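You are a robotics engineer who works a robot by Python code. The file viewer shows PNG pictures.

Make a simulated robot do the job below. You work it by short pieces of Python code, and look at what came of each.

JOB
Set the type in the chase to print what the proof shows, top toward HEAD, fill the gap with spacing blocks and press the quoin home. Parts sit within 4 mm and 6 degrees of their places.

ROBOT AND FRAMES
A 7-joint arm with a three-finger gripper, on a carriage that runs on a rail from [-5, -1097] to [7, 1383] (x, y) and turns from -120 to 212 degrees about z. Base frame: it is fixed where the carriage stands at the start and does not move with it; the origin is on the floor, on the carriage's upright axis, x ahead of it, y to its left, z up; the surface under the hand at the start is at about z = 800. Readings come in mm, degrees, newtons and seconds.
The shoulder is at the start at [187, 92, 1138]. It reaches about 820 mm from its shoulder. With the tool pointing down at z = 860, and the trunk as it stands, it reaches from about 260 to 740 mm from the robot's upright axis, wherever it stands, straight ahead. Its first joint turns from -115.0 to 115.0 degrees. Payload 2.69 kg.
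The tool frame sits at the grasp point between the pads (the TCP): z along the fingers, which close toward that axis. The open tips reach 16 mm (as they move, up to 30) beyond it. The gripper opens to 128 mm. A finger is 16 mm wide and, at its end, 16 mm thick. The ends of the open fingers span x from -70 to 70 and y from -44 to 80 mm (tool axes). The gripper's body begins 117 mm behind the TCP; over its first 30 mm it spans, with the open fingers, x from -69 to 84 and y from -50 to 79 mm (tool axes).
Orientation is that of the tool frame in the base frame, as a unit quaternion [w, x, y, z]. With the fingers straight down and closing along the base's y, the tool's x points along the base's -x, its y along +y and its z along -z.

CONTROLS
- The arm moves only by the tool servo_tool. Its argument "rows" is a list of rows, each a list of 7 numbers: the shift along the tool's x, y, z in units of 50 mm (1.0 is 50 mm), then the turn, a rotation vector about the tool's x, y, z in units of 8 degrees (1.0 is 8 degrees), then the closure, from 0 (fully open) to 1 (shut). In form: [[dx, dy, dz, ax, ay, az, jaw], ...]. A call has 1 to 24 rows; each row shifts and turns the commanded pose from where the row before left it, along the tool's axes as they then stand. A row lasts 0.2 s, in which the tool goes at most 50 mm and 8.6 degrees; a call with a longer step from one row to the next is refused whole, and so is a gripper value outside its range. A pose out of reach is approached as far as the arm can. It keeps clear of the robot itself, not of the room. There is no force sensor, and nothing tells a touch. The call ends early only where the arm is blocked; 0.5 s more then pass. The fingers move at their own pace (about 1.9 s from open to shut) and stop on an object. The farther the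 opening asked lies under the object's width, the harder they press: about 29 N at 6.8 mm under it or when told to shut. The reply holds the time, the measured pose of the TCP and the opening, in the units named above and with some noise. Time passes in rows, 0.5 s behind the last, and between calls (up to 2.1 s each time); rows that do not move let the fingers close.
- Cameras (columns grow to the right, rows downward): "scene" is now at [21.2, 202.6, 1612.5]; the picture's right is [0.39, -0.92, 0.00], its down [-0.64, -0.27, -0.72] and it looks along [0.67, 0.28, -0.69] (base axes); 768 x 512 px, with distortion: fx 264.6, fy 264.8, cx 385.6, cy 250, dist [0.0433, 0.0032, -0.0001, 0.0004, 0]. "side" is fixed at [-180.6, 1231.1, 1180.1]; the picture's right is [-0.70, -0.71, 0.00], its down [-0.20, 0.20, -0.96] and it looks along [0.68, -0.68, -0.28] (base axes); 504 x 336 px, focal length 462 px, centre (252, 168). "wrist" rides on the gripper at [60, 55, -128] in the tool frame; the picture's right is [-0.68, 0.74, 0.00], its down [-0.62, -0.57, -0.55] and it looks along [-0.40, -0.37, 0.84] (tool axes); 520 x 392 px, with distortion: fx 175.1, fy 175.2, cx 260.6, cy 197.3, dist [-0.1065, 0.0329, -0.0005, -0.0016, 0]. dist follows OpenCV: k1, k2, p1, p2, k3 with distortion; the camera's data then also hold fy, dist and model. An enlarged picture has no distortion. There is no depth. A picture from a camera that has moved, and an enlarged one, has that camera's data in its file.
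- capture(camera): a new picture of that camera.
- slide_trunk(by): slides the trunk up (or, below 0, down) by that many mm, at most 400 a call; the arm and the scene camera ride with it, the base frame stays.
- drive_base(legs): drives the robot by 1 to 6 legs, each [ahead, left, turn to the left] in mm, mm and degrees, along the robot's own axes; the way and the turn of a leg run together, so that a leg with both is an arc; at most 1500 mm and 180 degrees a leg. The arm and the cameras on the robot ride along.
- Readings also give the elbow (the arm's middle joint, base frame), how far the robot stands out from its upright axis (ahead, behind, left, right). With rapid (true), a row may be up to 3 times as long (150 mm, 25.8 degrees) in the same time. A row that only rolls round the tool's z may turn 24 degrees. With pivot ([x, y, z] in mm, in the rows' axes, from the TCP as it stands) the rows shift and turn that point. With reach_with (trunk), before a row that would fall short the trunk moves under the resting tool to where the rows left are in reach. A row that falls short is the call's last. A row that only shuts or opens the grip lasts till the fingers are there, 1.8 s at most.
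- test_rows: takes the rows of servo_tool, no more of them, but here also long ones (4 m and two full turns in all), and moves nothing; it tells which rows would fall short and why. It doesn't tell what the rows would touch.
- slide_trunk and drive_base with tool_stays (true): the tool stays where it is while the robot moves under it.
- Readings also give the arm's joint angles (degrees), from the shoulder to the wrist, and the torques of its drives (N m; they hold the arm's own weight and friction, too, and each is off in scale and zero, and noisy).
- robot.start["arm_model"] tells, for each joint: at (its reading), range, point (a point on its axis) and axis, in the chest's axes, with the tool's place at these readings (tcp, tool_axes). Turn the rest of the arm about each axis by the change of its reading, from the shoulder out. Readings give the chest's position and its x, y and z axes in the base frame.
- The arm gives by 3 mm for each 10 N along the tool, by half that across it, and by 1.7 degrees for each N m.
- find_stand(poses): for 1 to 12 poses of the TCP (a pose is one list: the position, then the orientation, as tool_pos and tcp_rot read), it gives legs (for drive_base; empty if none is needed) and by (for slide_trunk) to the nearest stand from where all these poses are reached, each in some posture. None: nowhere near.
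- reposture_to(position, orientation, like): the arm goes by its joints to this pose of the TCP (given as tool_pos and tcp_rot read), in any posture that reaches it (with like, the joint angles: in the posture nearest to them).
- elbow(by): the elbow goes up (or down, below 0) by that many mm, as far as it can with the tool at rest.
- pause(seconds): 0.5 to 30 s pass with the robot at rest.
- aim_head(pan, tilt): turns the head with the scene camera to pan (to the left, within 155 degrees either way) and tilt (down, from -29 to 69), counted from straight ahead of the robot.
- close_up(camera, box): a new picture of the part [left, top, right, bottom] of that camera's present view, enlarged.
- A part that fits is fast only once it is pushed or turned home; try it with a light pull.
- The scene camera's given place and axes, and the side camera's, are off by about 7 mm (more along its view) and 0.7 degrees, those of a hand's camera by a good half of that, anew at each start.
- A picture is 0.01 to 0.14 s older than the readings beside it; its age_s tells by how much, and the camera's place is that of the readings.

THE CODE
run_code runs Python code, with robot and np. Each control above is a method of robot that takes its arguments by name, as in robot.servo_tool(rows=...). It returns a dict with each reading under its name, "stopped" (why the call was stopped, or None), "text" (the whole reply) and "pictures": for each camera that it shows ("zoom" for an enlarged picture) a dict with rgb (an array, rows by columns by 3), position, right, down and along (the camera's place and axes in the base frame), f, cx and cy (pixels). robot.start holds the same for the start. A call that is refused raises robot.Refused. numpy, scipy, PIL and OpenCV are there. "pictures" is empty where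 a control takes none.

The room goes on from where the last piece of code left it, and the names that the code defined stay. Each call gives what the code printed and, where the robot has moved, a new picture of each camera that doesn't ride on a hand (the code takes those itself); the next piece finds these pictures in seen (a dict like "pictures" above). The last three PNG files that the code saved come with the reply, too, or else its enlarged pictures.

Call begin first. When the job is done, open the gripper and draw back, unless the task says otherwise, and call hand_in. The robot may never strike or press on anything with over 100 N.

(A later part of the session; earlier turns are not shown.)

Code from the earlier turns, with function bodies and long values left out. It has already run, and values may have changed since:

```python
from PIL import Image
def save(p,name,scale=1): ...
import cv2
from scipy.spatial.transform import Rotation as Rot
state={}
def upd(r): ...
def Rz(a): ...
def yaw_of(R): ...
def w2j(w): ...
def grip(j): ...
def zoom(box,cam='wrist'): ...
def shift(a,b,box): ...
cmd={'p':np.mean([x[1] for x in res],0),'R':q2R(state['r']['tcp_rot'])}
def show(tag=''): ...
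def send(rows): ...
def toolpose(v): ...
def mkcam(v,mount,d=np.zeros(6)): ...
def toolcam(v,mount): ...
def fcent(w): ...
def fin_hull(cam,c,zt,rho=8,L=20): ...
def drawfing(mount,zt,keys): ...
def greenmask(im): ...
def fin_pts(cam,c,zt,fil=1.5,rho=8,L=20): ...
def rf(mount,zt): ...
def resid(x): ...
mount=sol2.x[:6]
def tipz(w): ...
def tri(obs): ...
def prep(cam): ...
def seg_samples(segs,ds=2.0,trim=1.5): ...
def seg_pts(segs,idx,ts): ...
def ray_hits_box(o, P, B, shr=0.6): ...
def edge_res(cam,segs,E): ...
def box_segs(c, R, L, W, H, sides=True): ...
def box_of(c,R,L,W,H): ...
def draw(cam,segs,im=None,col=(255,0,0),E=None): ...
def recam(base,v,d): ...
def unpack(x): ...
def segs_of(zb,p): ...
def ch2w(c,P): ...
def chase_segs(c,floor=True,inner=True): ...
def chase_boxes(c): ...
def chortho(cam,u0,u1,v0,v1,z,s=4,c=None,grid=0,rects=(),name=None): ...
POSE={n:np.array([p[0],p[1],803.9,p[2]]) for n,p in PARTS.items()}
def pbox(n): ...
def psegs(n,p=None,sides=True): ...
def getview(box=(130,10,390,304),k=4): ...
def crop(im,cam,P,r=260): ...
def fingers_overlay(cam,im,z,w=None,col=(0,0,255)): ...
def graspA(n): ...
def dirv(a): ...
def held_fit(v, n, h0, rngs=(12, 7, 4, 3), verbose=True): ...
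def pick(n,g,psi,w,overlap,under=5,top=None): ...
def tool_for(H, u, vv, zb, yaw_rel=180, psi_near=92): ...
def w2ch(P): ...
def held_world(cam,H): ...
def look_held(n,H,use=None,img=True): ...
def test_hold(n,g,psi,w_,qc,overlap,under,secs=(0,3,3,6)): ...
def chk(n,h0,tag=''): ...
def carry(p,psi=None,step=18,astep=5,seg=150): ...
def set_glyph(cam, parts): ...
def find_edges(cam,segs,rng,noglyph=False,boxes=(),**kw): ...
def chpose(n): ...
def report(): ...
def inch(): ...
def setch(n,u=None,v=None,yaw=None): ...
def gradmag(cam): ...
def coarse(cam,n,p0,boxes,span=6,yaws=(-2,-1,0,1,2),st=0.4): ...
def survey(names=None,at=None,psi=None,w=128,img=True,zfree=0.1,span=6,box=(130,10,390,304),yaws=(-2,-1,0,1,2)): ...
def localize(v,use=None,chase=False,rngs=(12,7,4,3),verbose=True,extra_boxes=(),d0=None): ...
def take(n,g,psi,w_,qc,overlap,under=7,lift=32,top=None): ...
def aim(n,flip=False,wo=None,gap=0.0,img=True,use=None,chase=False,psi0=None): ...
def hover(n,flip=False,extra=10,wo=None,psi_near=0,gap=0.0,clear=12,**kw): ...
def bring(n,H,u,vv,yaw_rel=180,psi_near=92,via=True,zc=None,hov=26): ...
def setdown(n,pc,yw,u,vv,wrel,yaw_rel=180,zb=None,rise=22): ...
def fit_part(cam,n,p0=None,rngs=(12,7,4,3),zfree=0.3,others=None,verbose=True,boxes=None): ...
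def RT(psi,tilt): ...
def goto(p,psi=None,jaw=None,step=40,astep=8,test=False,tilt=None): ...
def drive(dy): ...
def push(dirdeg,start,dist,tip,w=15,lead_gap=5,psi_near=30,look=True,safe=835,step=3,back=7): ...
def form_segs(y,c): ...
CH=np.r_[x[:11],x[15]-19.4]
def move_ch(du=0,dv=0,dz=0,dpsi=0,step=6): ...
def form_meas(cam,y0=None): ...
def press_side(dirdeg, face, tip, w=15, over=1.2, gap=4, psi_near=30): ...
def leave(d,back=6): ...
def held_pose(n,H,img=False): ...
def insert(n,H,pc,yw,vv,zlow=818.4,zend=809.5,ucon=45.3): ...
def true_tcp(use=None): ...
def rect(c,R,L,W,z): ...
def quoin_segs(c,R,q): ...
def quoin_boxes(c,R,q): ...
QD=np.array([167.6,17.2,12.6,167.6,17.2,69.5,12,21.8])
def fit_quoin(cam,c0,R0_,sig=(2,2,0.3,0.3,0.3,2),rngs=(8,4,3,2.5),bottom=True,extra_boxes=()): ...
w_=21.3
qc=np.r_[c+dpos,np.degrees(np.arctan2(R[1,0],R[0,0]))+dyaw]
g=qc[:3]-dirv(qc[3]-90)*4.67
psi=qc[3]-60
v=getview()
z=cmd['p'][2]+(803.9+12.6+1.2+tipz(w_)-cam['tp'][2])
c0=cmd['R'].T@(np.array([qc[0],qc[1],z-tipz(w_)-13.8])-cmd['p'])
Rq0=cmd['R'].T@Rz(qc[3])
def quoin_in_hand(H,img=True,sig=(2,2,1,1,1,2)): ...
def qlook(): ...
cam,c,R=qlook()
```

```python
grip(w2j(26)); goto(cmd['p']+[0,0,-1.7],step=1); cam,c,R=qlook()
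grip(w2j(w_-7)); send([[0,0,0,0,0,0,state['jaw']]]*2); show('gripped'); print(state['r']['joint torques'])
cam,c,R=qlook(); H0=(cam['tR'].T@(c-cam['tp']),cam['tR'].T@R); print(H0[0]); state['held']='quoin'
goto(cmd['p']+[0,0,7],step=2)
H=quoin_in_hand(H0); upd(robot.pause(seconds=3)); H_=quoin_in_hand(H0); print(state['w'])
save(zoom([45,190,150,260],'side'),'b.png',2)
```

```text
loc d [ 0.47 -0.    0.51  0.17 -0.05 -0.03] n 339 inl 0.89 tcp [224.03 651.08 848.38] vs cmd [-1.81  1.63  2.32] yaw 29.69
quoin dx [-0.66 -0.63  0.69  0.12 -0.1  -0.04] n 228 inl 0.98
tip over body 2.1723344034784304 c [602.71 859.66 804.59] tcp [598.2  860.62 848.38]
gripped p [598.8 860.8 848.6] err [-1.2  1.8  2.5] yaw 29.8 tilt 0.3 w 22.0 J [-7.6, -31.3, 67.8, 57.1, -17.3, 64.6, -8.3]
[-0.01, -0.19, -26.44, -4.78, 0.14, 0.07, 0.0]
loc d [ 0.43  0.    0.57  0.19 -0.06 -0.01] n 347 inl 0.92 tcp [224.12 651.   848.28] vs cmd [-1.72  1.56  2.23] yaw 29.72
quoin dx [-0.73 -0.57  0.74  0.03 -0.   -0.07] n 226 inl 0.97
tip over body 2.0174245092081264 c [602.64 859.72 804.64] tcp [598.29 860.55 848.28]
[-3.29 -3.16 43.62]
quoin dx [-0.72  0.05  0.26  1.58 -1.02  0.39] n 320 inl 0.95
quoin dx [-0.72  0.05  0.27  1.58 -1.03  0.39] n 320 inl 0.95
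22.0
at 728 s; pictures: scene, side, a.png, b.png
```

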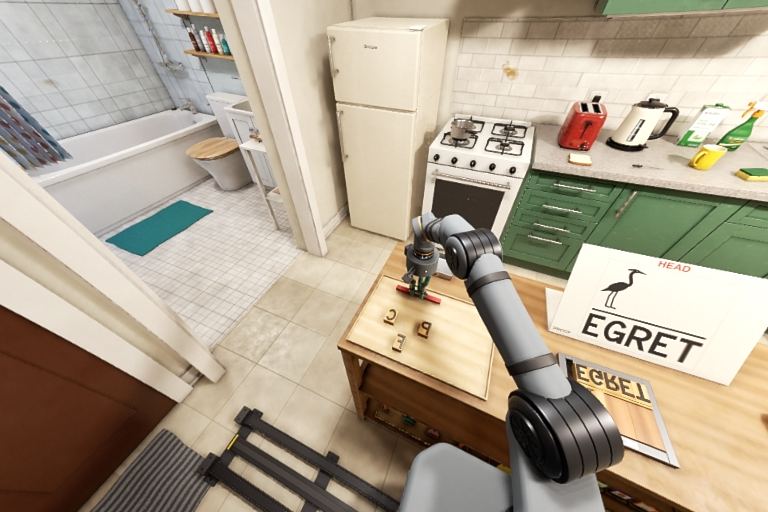

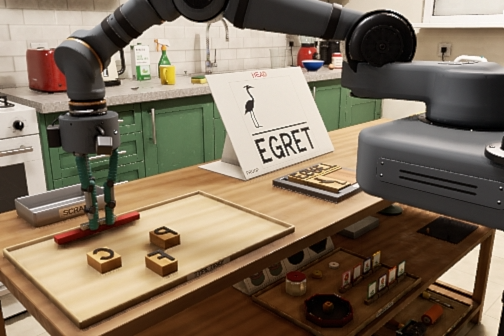

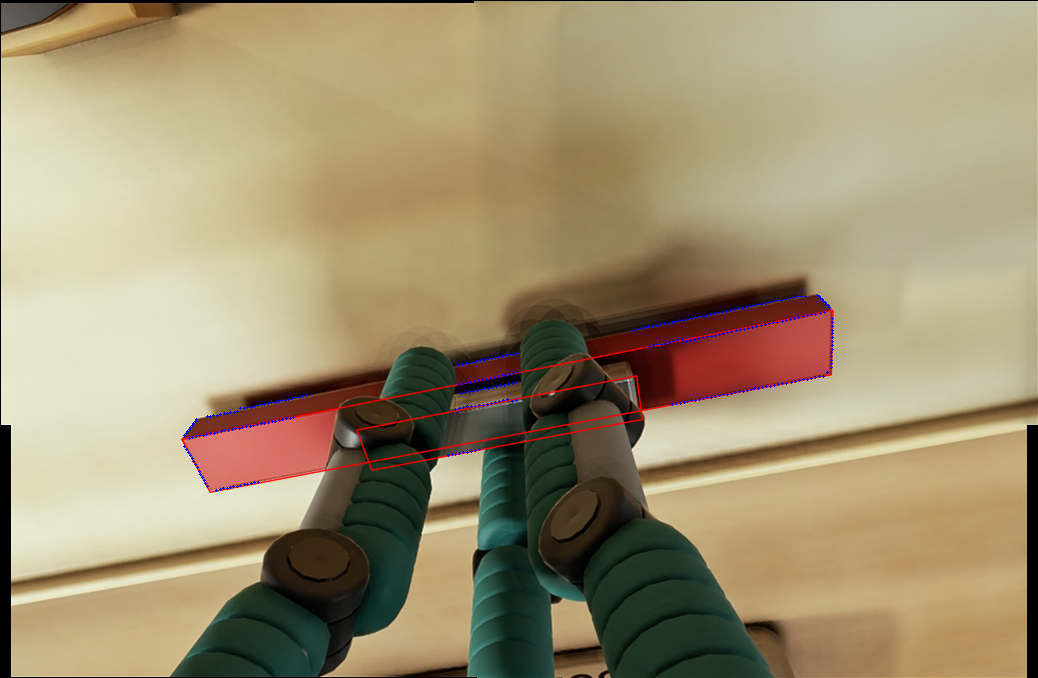

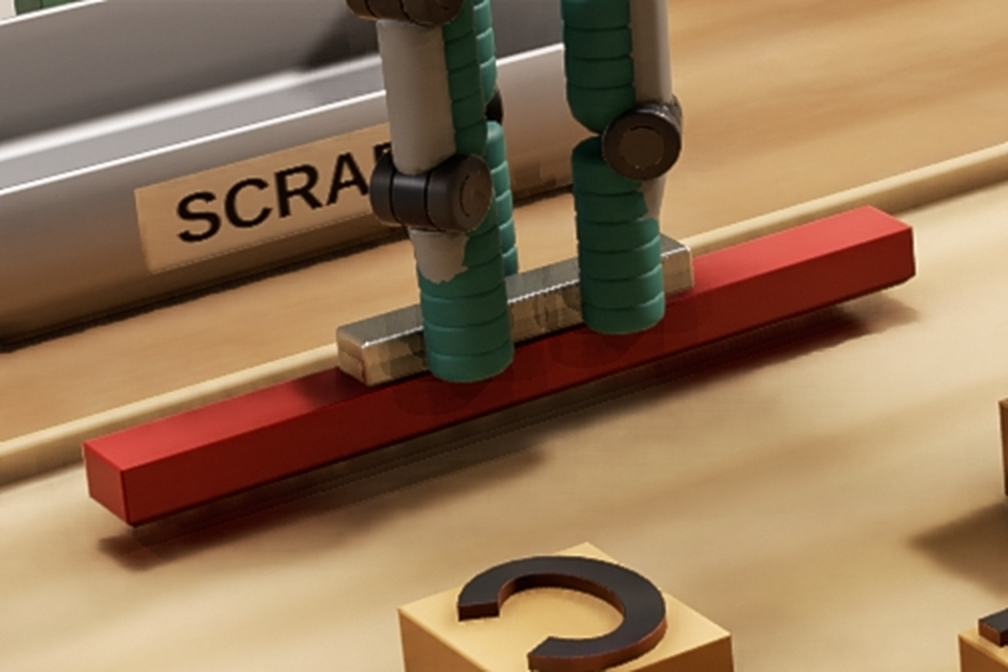

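```python
H=quoin_in_hand(H0,img=False,sig=(2,2,0.1,0.05,0.05,2)); print(H[0])
goto([cmd['p'][0],cmd['p'][1],880],step=6)
SU,SV=75.7,171.95
tp,psi=tool_for(H,SU,SV+0.5,CH[11],yaw_rel=0,psi_near=-57); print(tp,psi)
assert abs(psi+57)<3
carry([560,560,880],step=14); carry([520,500,880],psi,step=14,astep=4); carry([tp[0],tp[1],880],psi,step=12); carry(tp+[0,0,26],step=5); show()
def quoin_pose(H,img=True):
    v=getview(); c,R=held_world(v['base'],H)
    cam=localize(v,use=inch(),chase=True,extra_boxes=[box_of(c,R,171,21,24)],verbose=False)
    c,R=held_world(cam,H); yaw=(np.degrees(np.arctan2(R[1,0],R[0,0]))-CH[2]+180)%360-180; pc=w2ch(c)
    ends=w2ch(np.array([c-R[:,0]*83.8,c+R[:,0]*83.8]))
    print('quoin',pc,'yaw %.2f'%yaw,'ends v',ends[:,1],'z',ends[:,2],'tip z %.1f'%(cam['tp'][2]-tipz(state['w'])),'tq',state['r']['joint torques'],'w',state['w'])
    if img:
        im=draw(cam,quoin_segs(c,R,QD)[1::6],col=(0,255,255)); e=[cv2.resize(crop(z_,cam,c+R[:,0]*s*68,110),None,fx=3,fy=3,interpolation=cv2.INTER_CUBIC) for z_ in(cam['rgb'],) for s in(-1,1)]
        Image.fromarray(np.hstack(e)).save('b.png'); Image.fromarray(im[350:1100,150:1200]).save('a.png')
    return pc,yaw,cam
H1=quoin_in_hand(H,img=False,sig=(2,2,0.1,0.05,0.05,2))
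pc,yw,cam=quoin_pose(H)
```

```text
quoin dx [-0.12 -0.05  0.01  0.02 -0.01  0.05] n 319 inl 0.95
[-3.41 -3.22 43.64]
[475.06 379.73 845.47] -57.005078117359375
 p [475.5 379.  873.2] err [ 0.4 -0.7  1.7] yaw -56.6 tilt 0.1 w 22.0 J [50.2, -44.6, 37.3, 123.5, -5.5, 22.2, 45.4]
quoin dx [-0.03 -0.03 -0.02  0.02 -0.02  0.02] n 317 inl 0.82
quoin [ 75.   172.7  830.36] yaw 0.69 ends v [171.69 173.7 ] z [830.87 829.84] tip z 844.9 tq [0.24, -0.35, -17.9, -2.49, 0.13, -0.08, -0.07] w 22.0
at 744 s; pictures: scene, side, b.png, a.png
```

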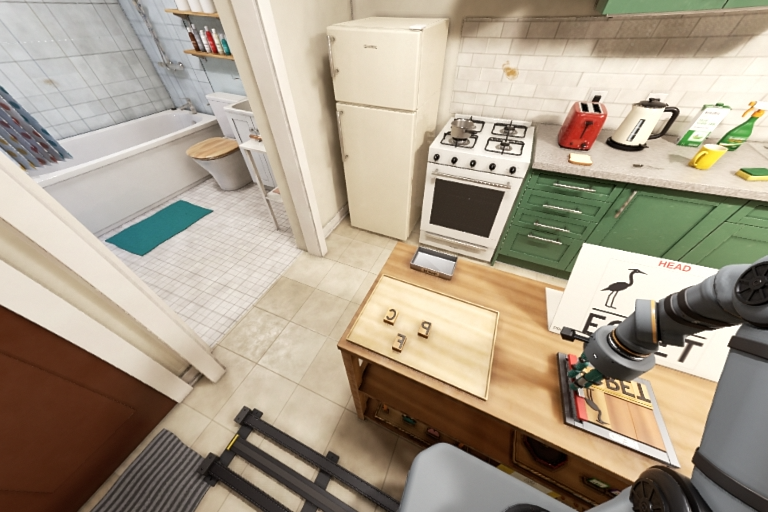

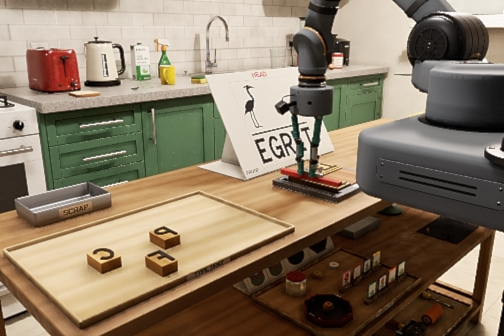

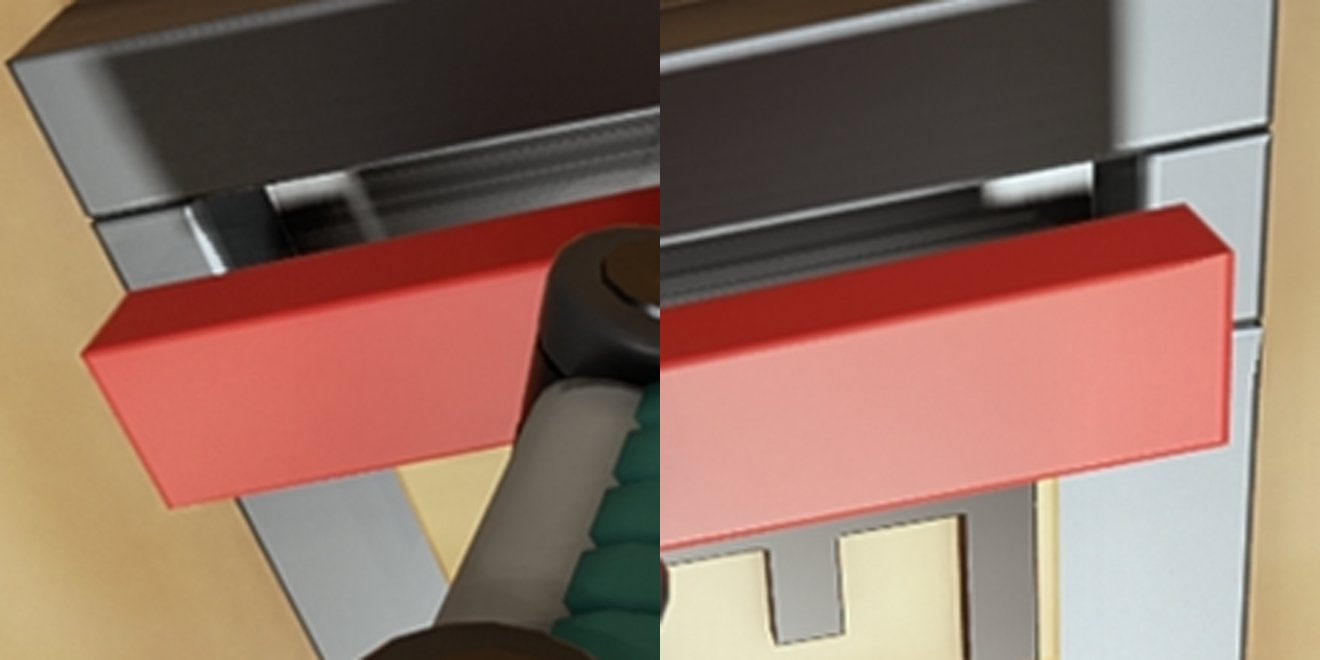

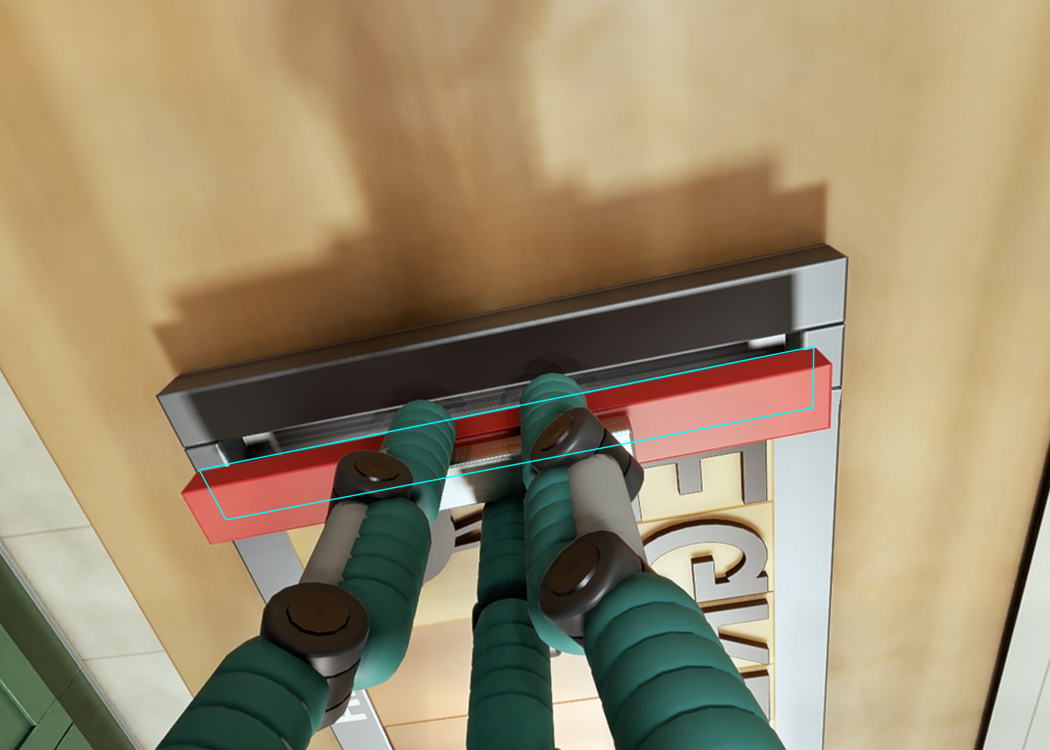

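```python
def qmove(du,dv,dz,dyaw,H,step=1):
    # turn about the quoin's centre
    c=cmd['R']@H[0]; sh=c-Rz(dyaw)@c; s=Rz(CH[2]).T@sh
    move_ch(du+s[0],dv+s[1],dz,dyaw,step=step)
qmove(SU-pc[0],173-pc[1],-4,-yw,H,2); pc,yw,cam=quoin_pose(H,False)
qmove(SU-pc[0],172.8-pc[1],818.3-pc[2],-yw,H,2); pc,yw,cam=quoin_pose(H,False)
for k in range(6):
    if abs(pc[0]-SU)<0.45 and abs(pc[1]-SV)<0.3 and abs(yw)<0.12 and pc[2]<817.9: break
    qmove((SU-pc[0])*0.8,(SV-pc[1])*0.8,(817.2-pc[2])*0.8,-yw*0.9,H,0.5); pc,yw,cam=quoin_pose(H,False)
pc,yw,cam=quoin_pose(H)
```

```text
quoin [ 75.7  172.67 825.73] yaw -0.11 ends v [172.83 172.5 ] z [826.25 825.21] tip z 840.3 tq [-0.15, -0.08, -18.37, -2.31, 0.06, -0.12, 0.05] w 22.0
quoin [ 75.25 173.52 817.38] yaw -0.36 ends v [174.05 172.99] z [817.91 816.84] tip z 832.0 tq [-0.2, -0.01, -18.47, -2.54, -0.04, 0.13, -0.05] w 22.0
quoin [ 75.42 172.29 817.35] yaw 0.21 ends v [171.98 172.6 ] z [817.47 817.23] tip z 831.9 tq [0.12, -0.41, -18.86, -2.29, 0.11, -0.07, -0.07] w 22.0
quoin [ 74.94 172.04 817.63] yaw 0.17 ends v [171.79 172.29] z [817.99 817.28] tip z 832.2 tq [-0.2, -0.12, -18.32, -2.67, -0.05, 0.1, 0.0] w 21.6
quoin [ 76.66 171.46 817.23] yaw 0.16 ends v [171.22 171.69] z [817.55 816.91] tip z 831.8 tq [-0.23, 0.18, -18.52, -2.77, 0.15, 0.01, -0.01] w 22.3
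quoin [ 75.49 172.18 817.16] yaw -0.31 ends v [172.64 171.72] z [817.52 816.79] tip z 831.7 tq [-0.53, 0.09, -18.33, -2.7, 0.06, 0.1, 0.01] w 22.3
quoin [ 76.03 172.55 817.01] yaw -0.31 ends v [172.99 172.1 ] z [817.34 816.68] tip z 831.6 tq [0.01, -0.05, -18.75, -2.52, 0.05, -0.06, -0.01] w 21.8
quoin [ 75.99 172.54 817.6 ] yaw 0.22 ends v [172.22 172.87] z [817.94 817.26] tip z 832.2 tq [0.31, -0.17, -18.69, -2.54, 0.05, 0.02, -0.01] w 21.8
quoin [ 76.   172.54 817.6 ] yaw 0.22 ends v [172.22 172.87] z [817.95 817.25] tip z 832.2 tq [0.31, -0.17, -18.69, -2.54, 0.05, 0.02, -0.01] w 21.8
at 750 s; pictures: scene, side, b.png, a.png
```

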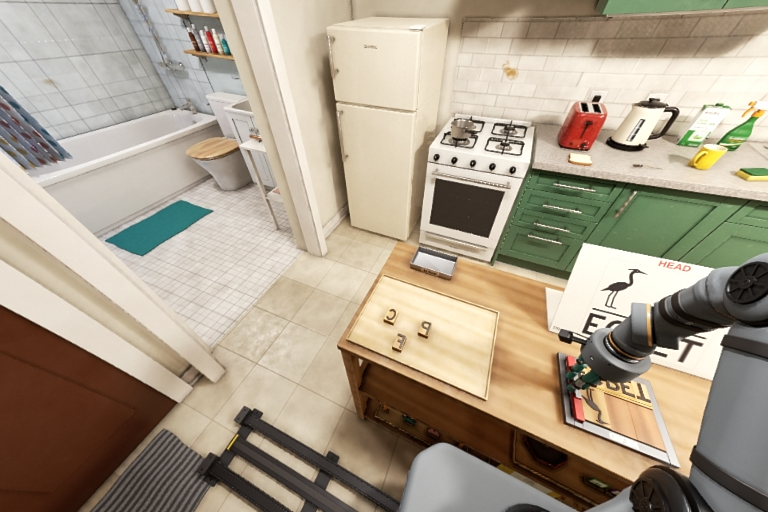

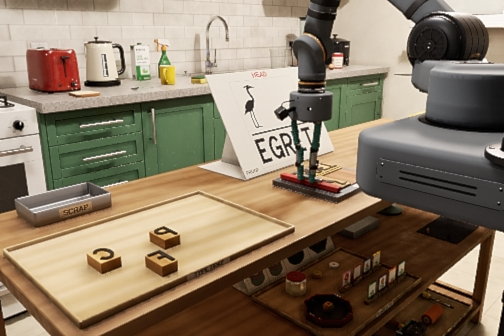

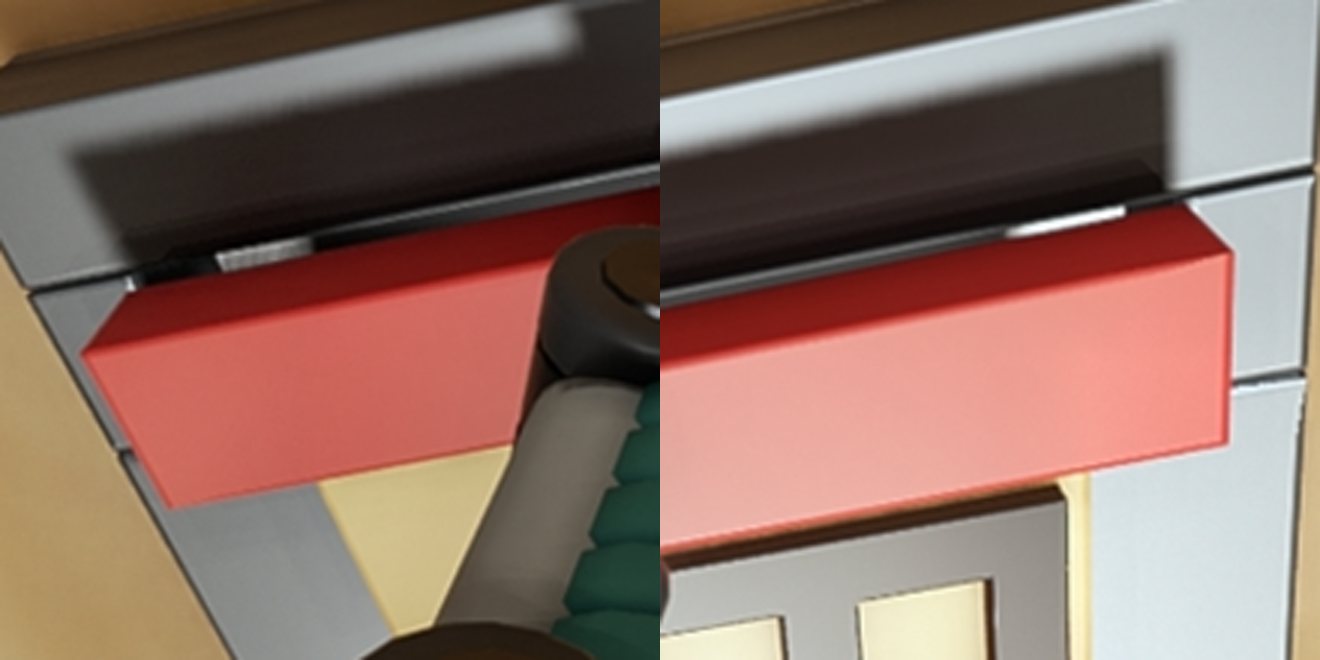

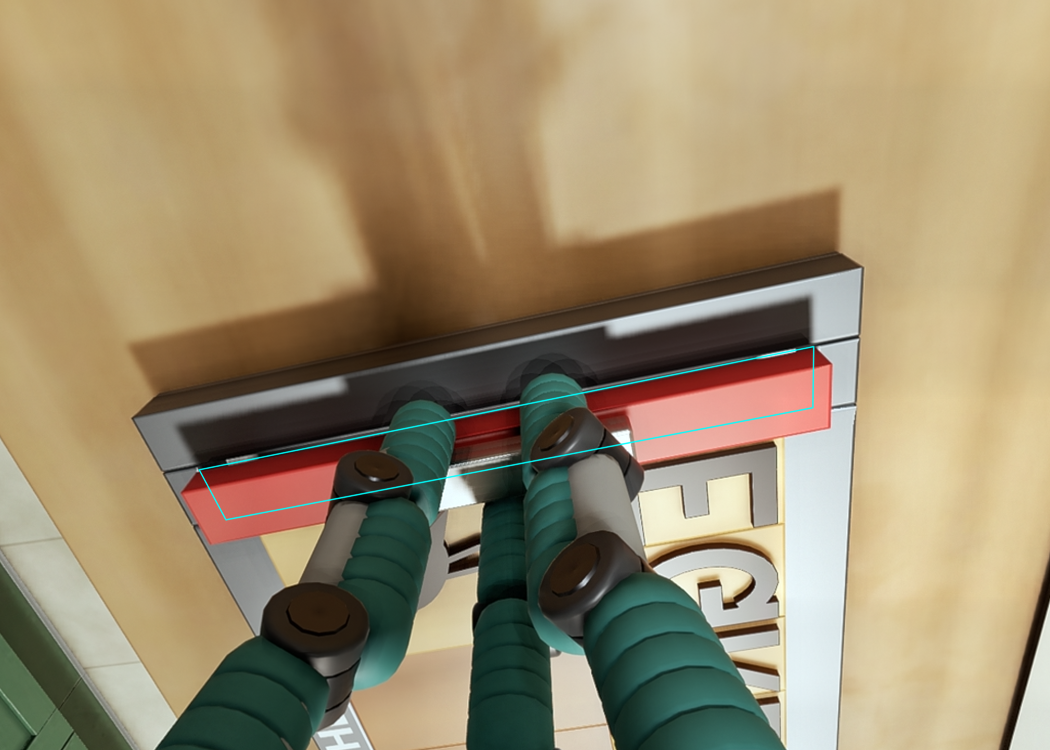

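```python
qmove(-0.3,-0.55,-3.8,-0.15,H,0.5); pc,yw,cam=quoin_pose(H)
H1=quoin_in_hand(H,img=False,sig=(2,2,0.5,0.5,0.5,2))
save(zoom([265,160,365,210],'side'),'c.png',2)
```

```text
quoin [ 75.83 171.02 813.68] yaw 0.21 ends v [170.71 171.34] z [814.03 813.33] tip z 828.3 tq [0.41, -0.21, -18.82, -2.29, 0.07, -0.04, -0.01] w 21.8
quoin dx [ 0.06  0.06 -0.03  0.39 -0.38  0.01] n 317 inl 0.80
at 752 s; pictures: scene, side, b.png, a.png, c.png
```

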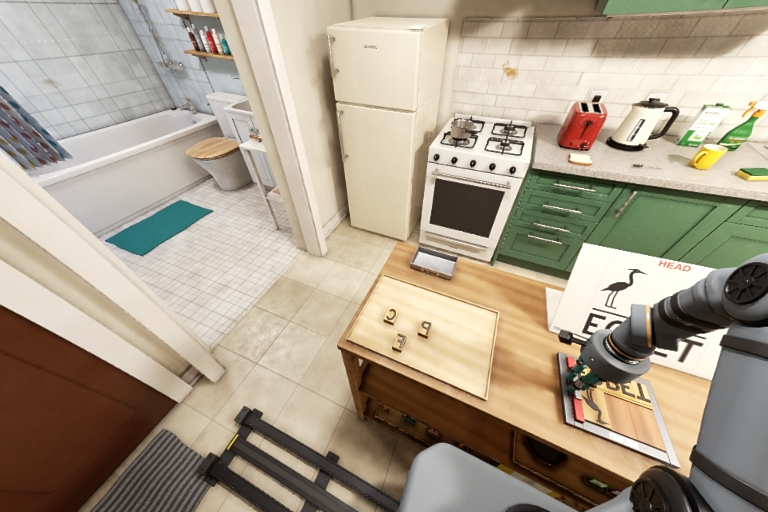

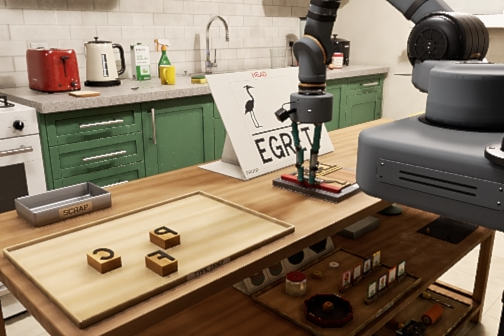

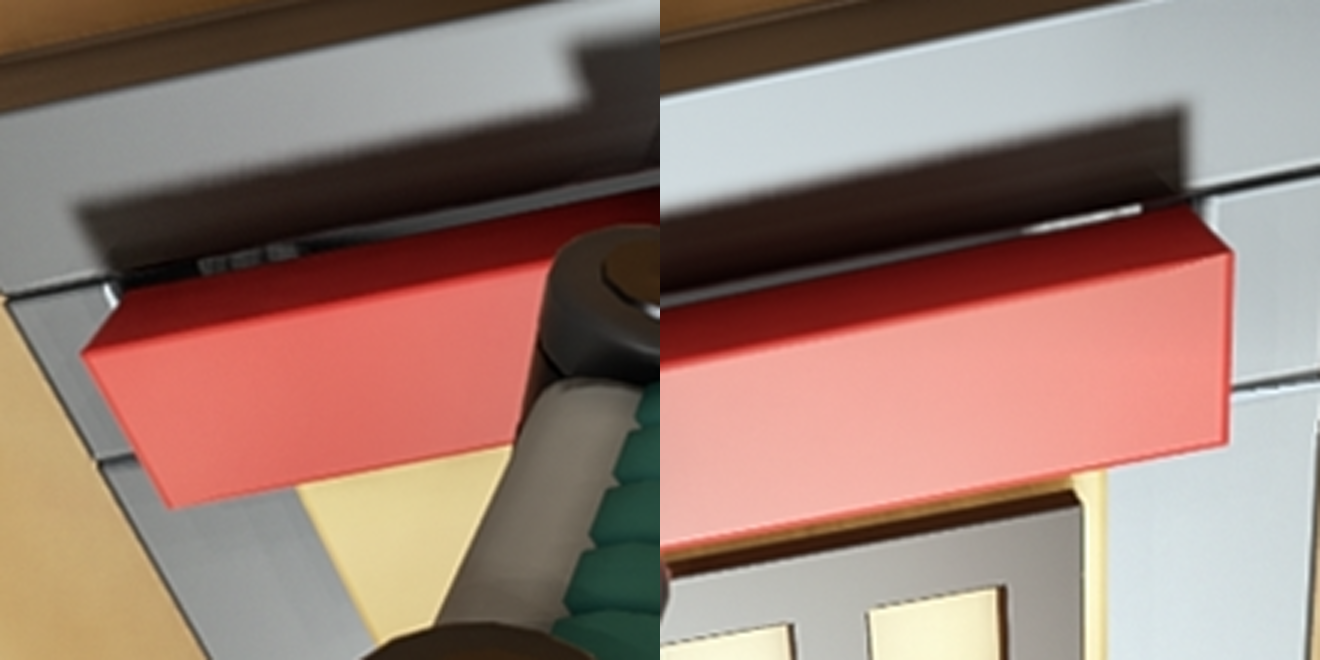

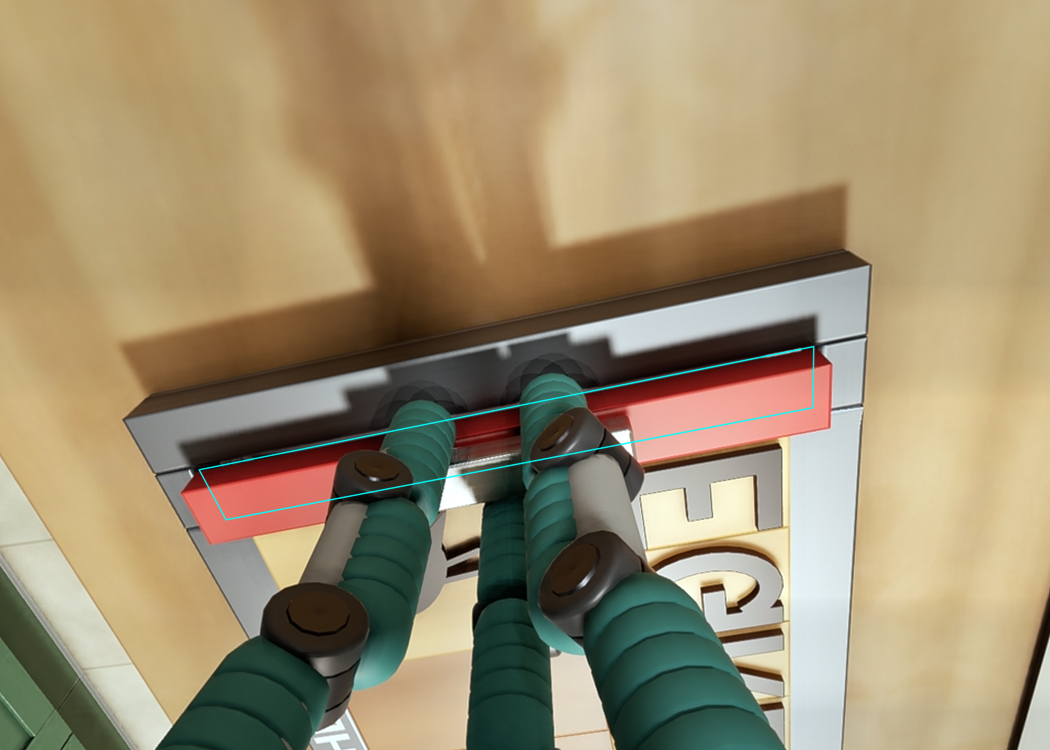

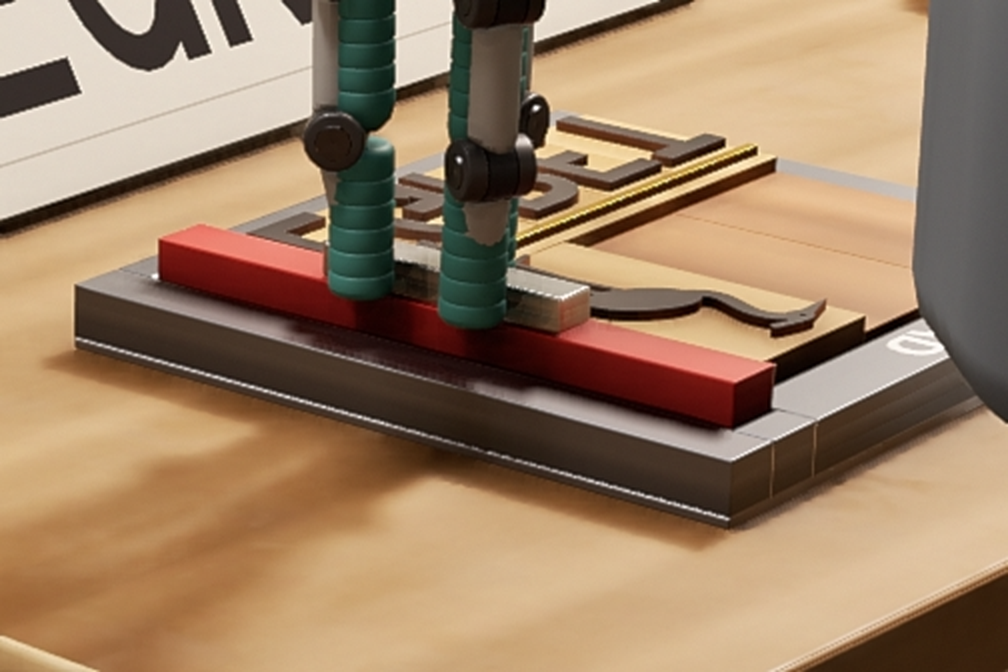

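```python
qmove(0,0.5,-2.5,-0.1,H,0.5); pc,yw,cam=quoin_pose(H,False)
assert state['r']['joint torques'][2]<-15.5
qmove(0,0,807.9-pc[2],0,H,0.5); pc,yw,cam=quoin_pose(H,False)
H1=quoin_in_hand(H,img=False,sig=(2,2,0.5,0.5,0.5,2))
save(zoom([265,160,365,210],'side'),'c.png',2)
```

```text
quoin [ 75.4  171.54 812.03] yaw 0.15 ends v [171.32 171.77] z [812.28 811.79] tip z 826.6 tq [0.68, -0.31, -17.71, -1.15, 0.06, 0.44, -0.09] w 21.8
quoin [ 75.37 171.48 811.07] yaw 0.21 ends v [171.17 171.78] z [810.99 811.16] tip z 825.7 tq [0.0, -0.22, -12.42, 0.06, 0.2, 0.73, -0.04] w 21.8
quoin dx [ 0.15  0.02 -0.11  0.25 -0.47 -0.03] n 266 inl 0.88
at 755 s; pictures: scene, side, c.png
```

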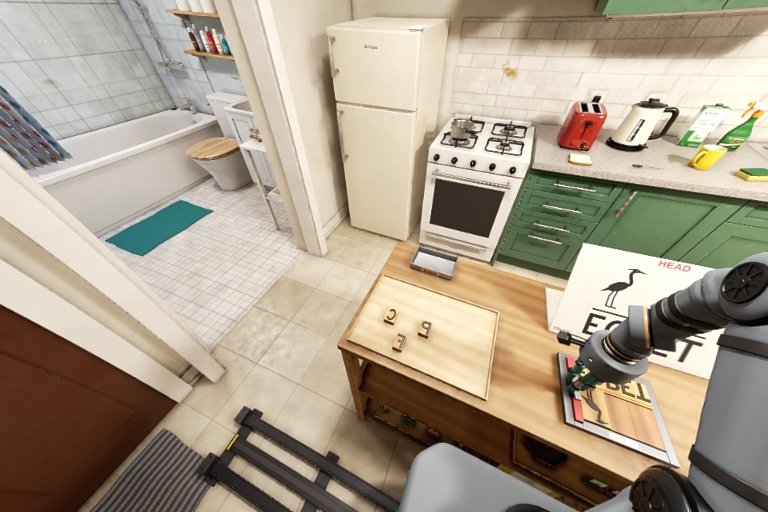

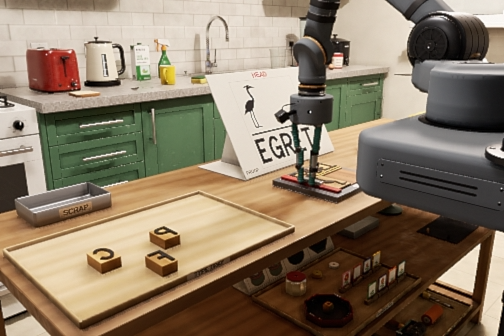

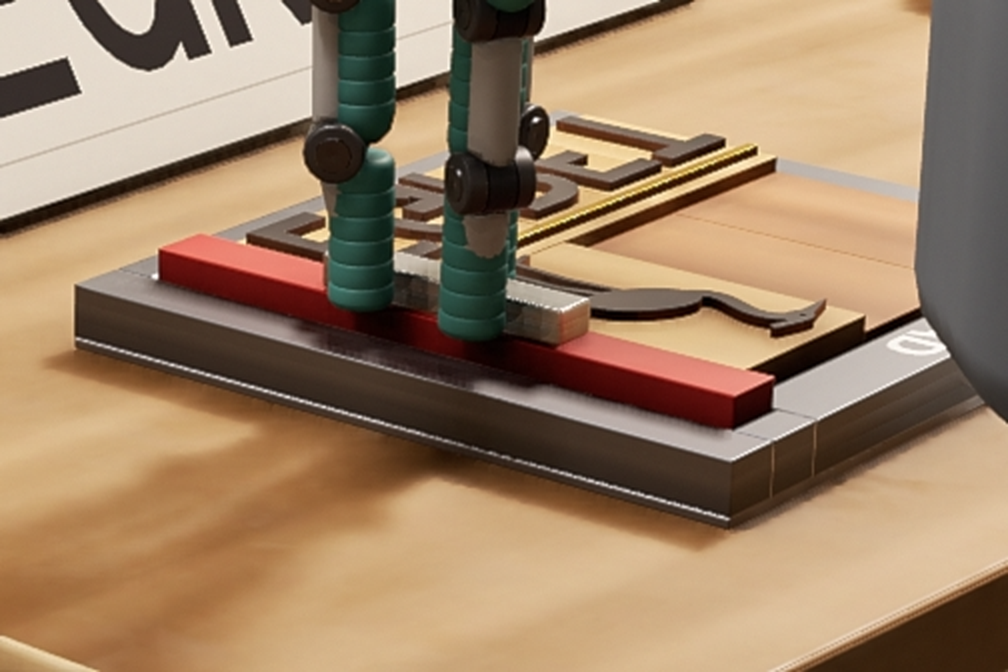

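```python
move_ch(0,0,3.2,step=0.8); pc,yw,cam=quoin_pose(H,False)
grip(w2j(w_+8)); send([[0,0,0,0,0,0,state['jaw']]]); state['held']=None
move_ch(0,0,16,step=3)
POSE['quoin']=np.r_[ch2w(CH,[75.5,171.6,811]),CH[2]]
def quoin_state(z0=None,img=True):
    v=getview(); cam=localize(v,use=[n for n in inch() if n!='quoin'],chase=True,verbose=False,extra_boxes=[box_of(POSE['quoin'][:3],Rz(CH[2]),72,14,22)])
    best=None
    for z in ([POSE['quoin'][2]] if z0 is None else z0):
        c0=np.r_[POSE['quoin'][:2],z]
        c,R,im=fit_quoin(cam,c0,Rz(CH[2]),sig=(0.5,0.3,5,1,1,0.1),bottom=False,extra_boxes=chase_boxes(CH)+[pbox(n) for n in inch() if n!='quoin'])
        e=w2ch(np.array([c-R[:,0]*83.8,c+R[:,0]*83.8])); print('quoin',w2ch(c),'ends z',e[:,2],'tcp',w2ch(cam['tp']))
    if img: Image.fromarray(im[350:1100,150:1200]).save('a.png')
    return c,cam
c,cam=quoin_state([811,802])
save(zoom([265,160,365,210],'side'),'c.png',2)
```

```text
quoin [ 75.48 171.51 811.19] yaw 0.18 ends v [171.24 171.78] z [811.24 811.15] tip z 825.8 tq [0.07, -0.03, -17.15, -1.92, 0.07, 0.41, -0.03] w 21.8
quoin dx [-0.8  -0.35 -1.14  0.99 -0.82 -0.02] n 114 inl 0.84
quoin [ 74.68 171.29 809.86] ends z [808.59 811.12] tcp [ 75.95 176.82 869.32]
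quoin dx [-0.18  0.22  1.41 -1.98  0.29  0.07] n 233 inl 0.96
quoin [ 75.33 171.83 803.41] ends z [803.98 802.85] tcp [ 75.95 176.82 869.32]
at 759 s; pictures: scene, side, a.png, c.png
```

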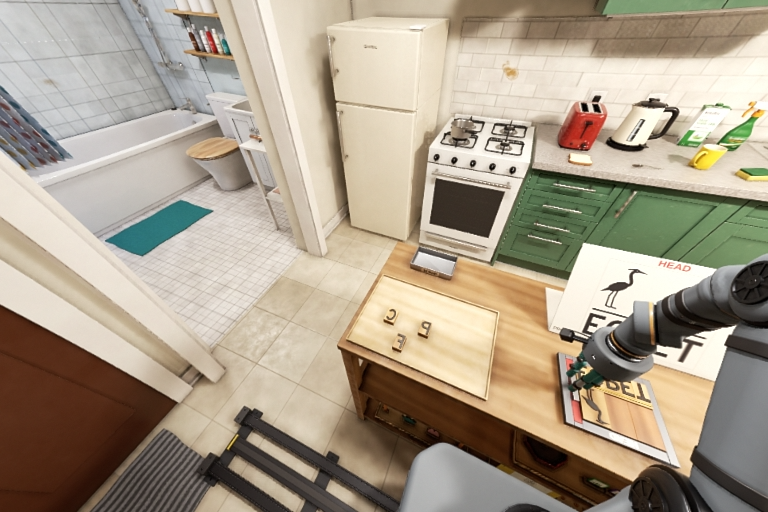

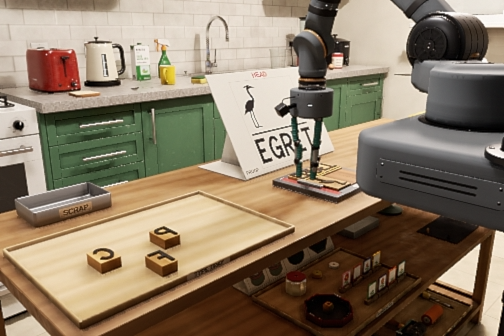

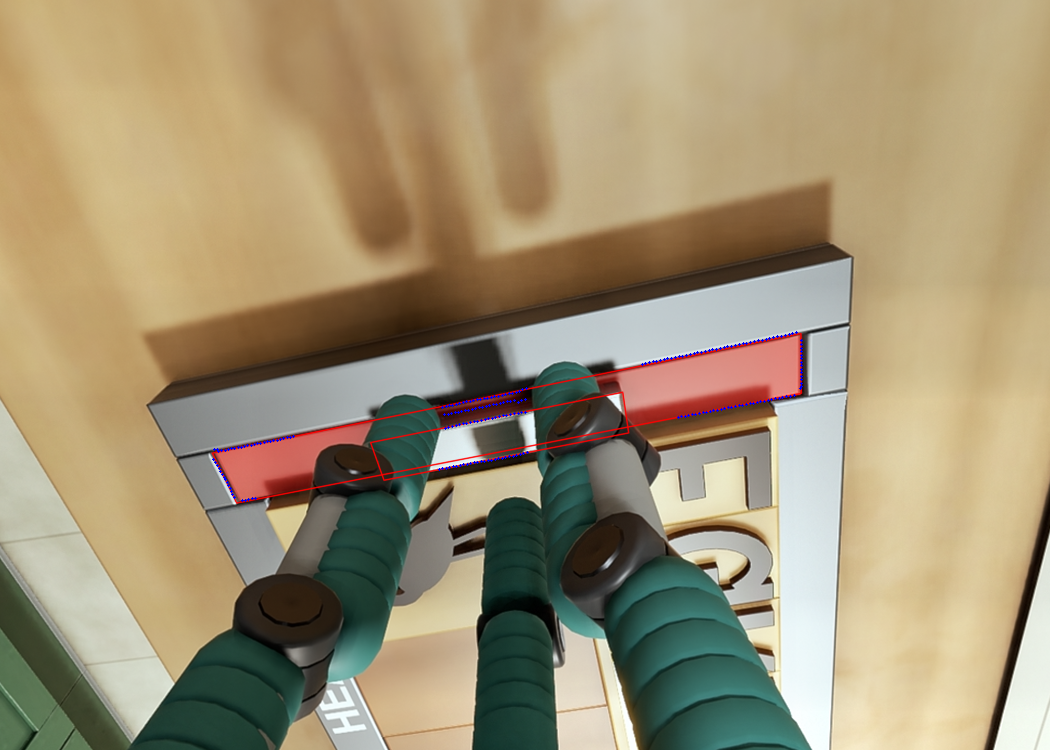

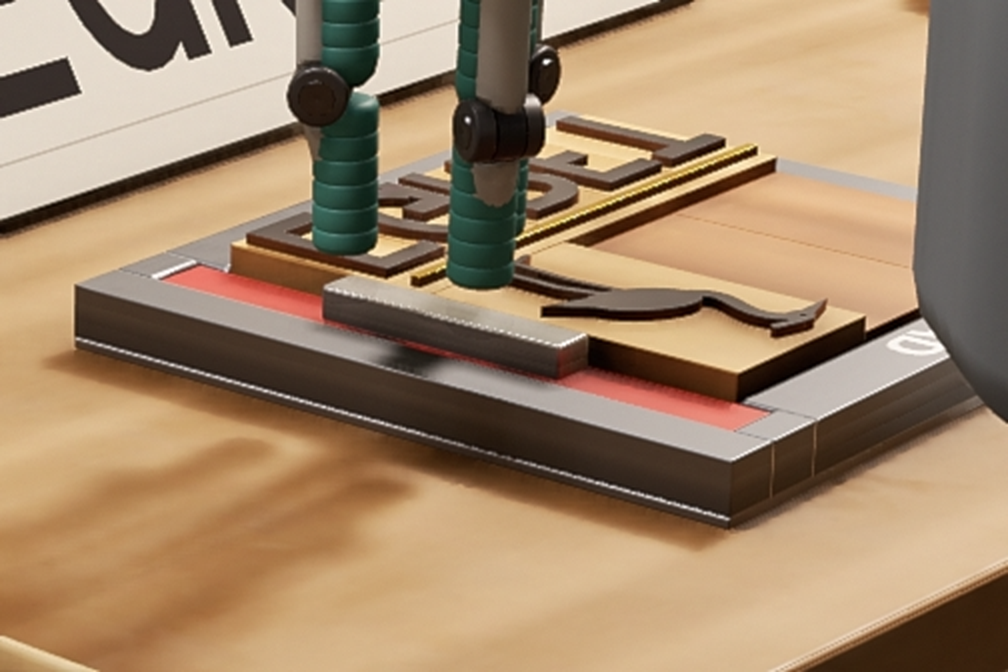

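```python
POSE['quoin']=np.r_[ch2w(CH,[75.4,171.8,802.5]),CH[2]]
AM=robot.start['arm_model']
def jac(r):
    dq=np.radians(np.array(r['joint angles'])-AM['at']); T=np.eye(3); t=np.zeros(3); ax=[];pt=[]
    for i in range(7):
        a=T@np.array(AM['axis'][i]); p=T@np.array(AM['point'][i])+t; ax.append(a); pt.append(p)
        Ri=Rot.from_rotvec(a*dq[i]).as_matrix(); T=Ri@T; t=Ri@(t-p)+p
    tip=T@(np.array(AM['tcp'])+[0,0,-29])+t
    return np.array([np.cross(a,tip-p)/1000 for a,p in zip(ax,pt)])
def force(tq0):
    r=state['r']; J=jac(r); return np.linalg.lstsq(J[:6],(np.array(r['joint torques'])-tq0)[:6],rcond=None)[0]   # force of the tool on the world
def sidepic(): return zoom([268,168,352,203],'side')
wq=20; s=np.array([75.5,173.3+9,830+tipz(wq)])
move_ch(0,0,8,step=8); goto(ch2w(CH,[s[0],s[1],875]),2.9,jaw=w2j(wq),step=10); goto(ch2w(CH,[s[0],s[1],s[2]+2]),step=5)
t,cam=true_tcp(); print(t); move_ch(s[0]-t[0],s[1]-t[1],s[2]-1-t[2],2.9-yaw_of(cam['tR']),step=1)
t,cam=true_tcp(); print(t,'tip',t[2]-tipz(wq)); tq0=np.array(state['r']['joint torques']); S0=sidepic(); zc0=cmd['p'][2]; tip0=t[2]-tipz(wq)
im=fingers_overlay(cam,cam['rgb'].copy(),824); Image.fromarray(im[350:1100,250:1100]).save('a.png'); save(S0,'b.png',2)
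```

```text
[ 74.03 182.98 862.11]
[ 75.36 182.56 858.24] tip 829.3019682438176
at 763 s; pictures: scene, side, a.png, b.png
```

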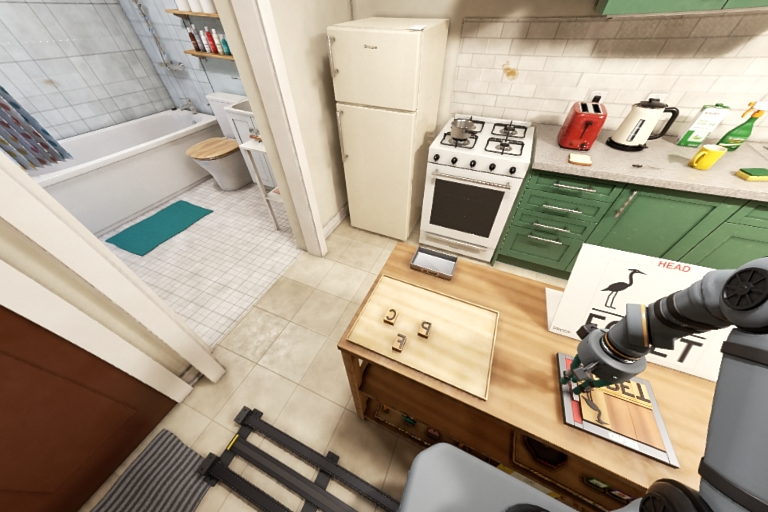

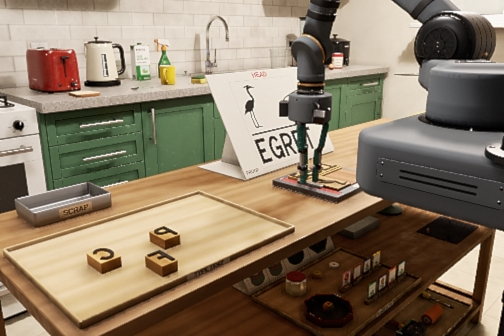

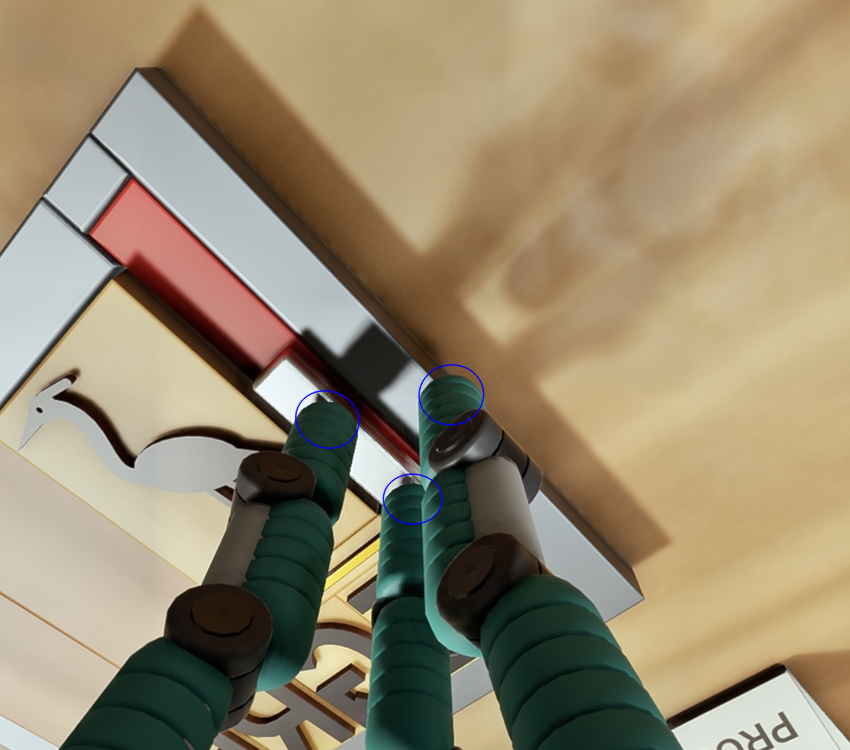

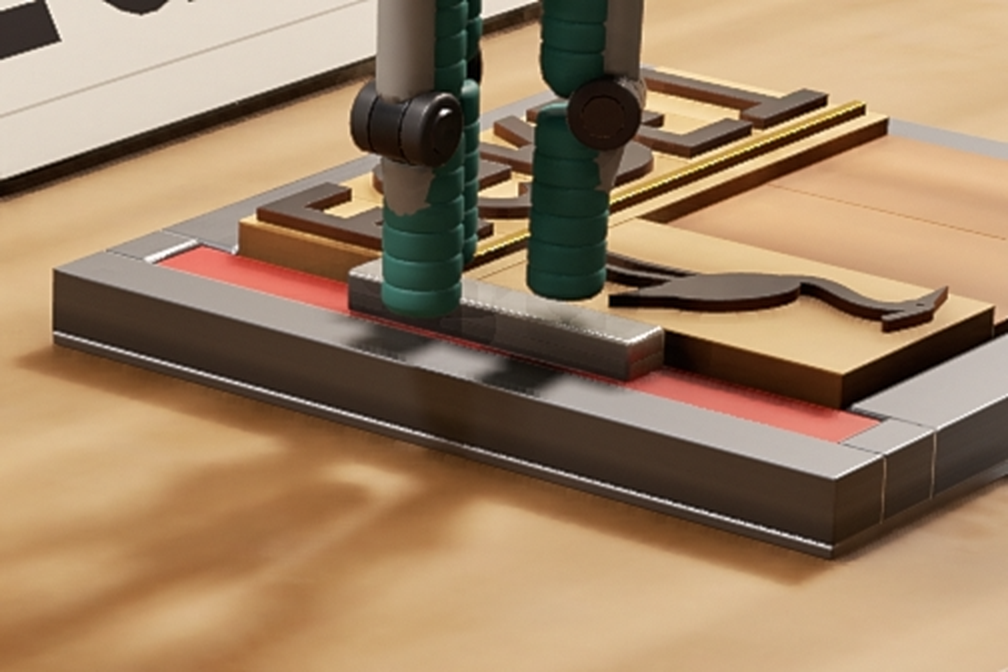

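```python
def qshift(S):
    a,c1=shift(S0['rgb'],S['rgb'],(306,160,336,192)); b,c2=shift(S0['rgb'],S['rgb'],(405,215,470,280))
    return (a[1]-b[1])*1080/S['f'],b,round(c1,2)
PR=[]
move_ch(0,0,-3,step=1)
for k in range(9):
    move_ch(0,0,-2,step=0.7); F_=force(tq0); S=sidepic(); PR.append(S)
    print('cmd tip %.1f'%(tip0+cmd['p'][2]-zc0),'read z',state['p'][2],'F',F_,'quoin sank %.2f'%qshift(S)[0],qshift(S)[1:],'w',state['w'])
    if abs(F_[2])>33: break
t,cam=true_tcp(); print(t,'tip',t[2]-tipz(wq))
save(PR[-1],'b.png',2)
```

```text
cmd tip 824.3 read z 853.4 F [ 0.01 -0.2  -5.08] quoin sank -0.27 (array([-0.01, -0.01]), np.float32(0.98)) w 19.9
cmd tip 822.3 read z 853.2 F [ -1.22   0.52 -11.23] quoin sank -0.16 (array([-0., -0.]), np.float32(0.98)) w 19.9
cmd tip 820.3 read z 853.2 F [  1.2   -1.67 -23.78] quoin sank -0.17 (array([ 0., -0.]), np.float32(0.98)) w 19.9
cmd tip 818.3 read z 853.1 F [  3.48  -1.   -31.7 ] quoin sank -0.18 (array([0., 0.]), np.float32(0.98)) w 19.9
cmd tip 816.3 read z 853.0 F [  3.4   -0.89 -37.21] quoin sank -0.16 (array([ 0.01, -0.  ]), np.float32(0.98)) w 19.9
[ 75.49 182.72 853.59] tip 824.657594276779
at 768 s; pictures: scene, side, b.png
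```

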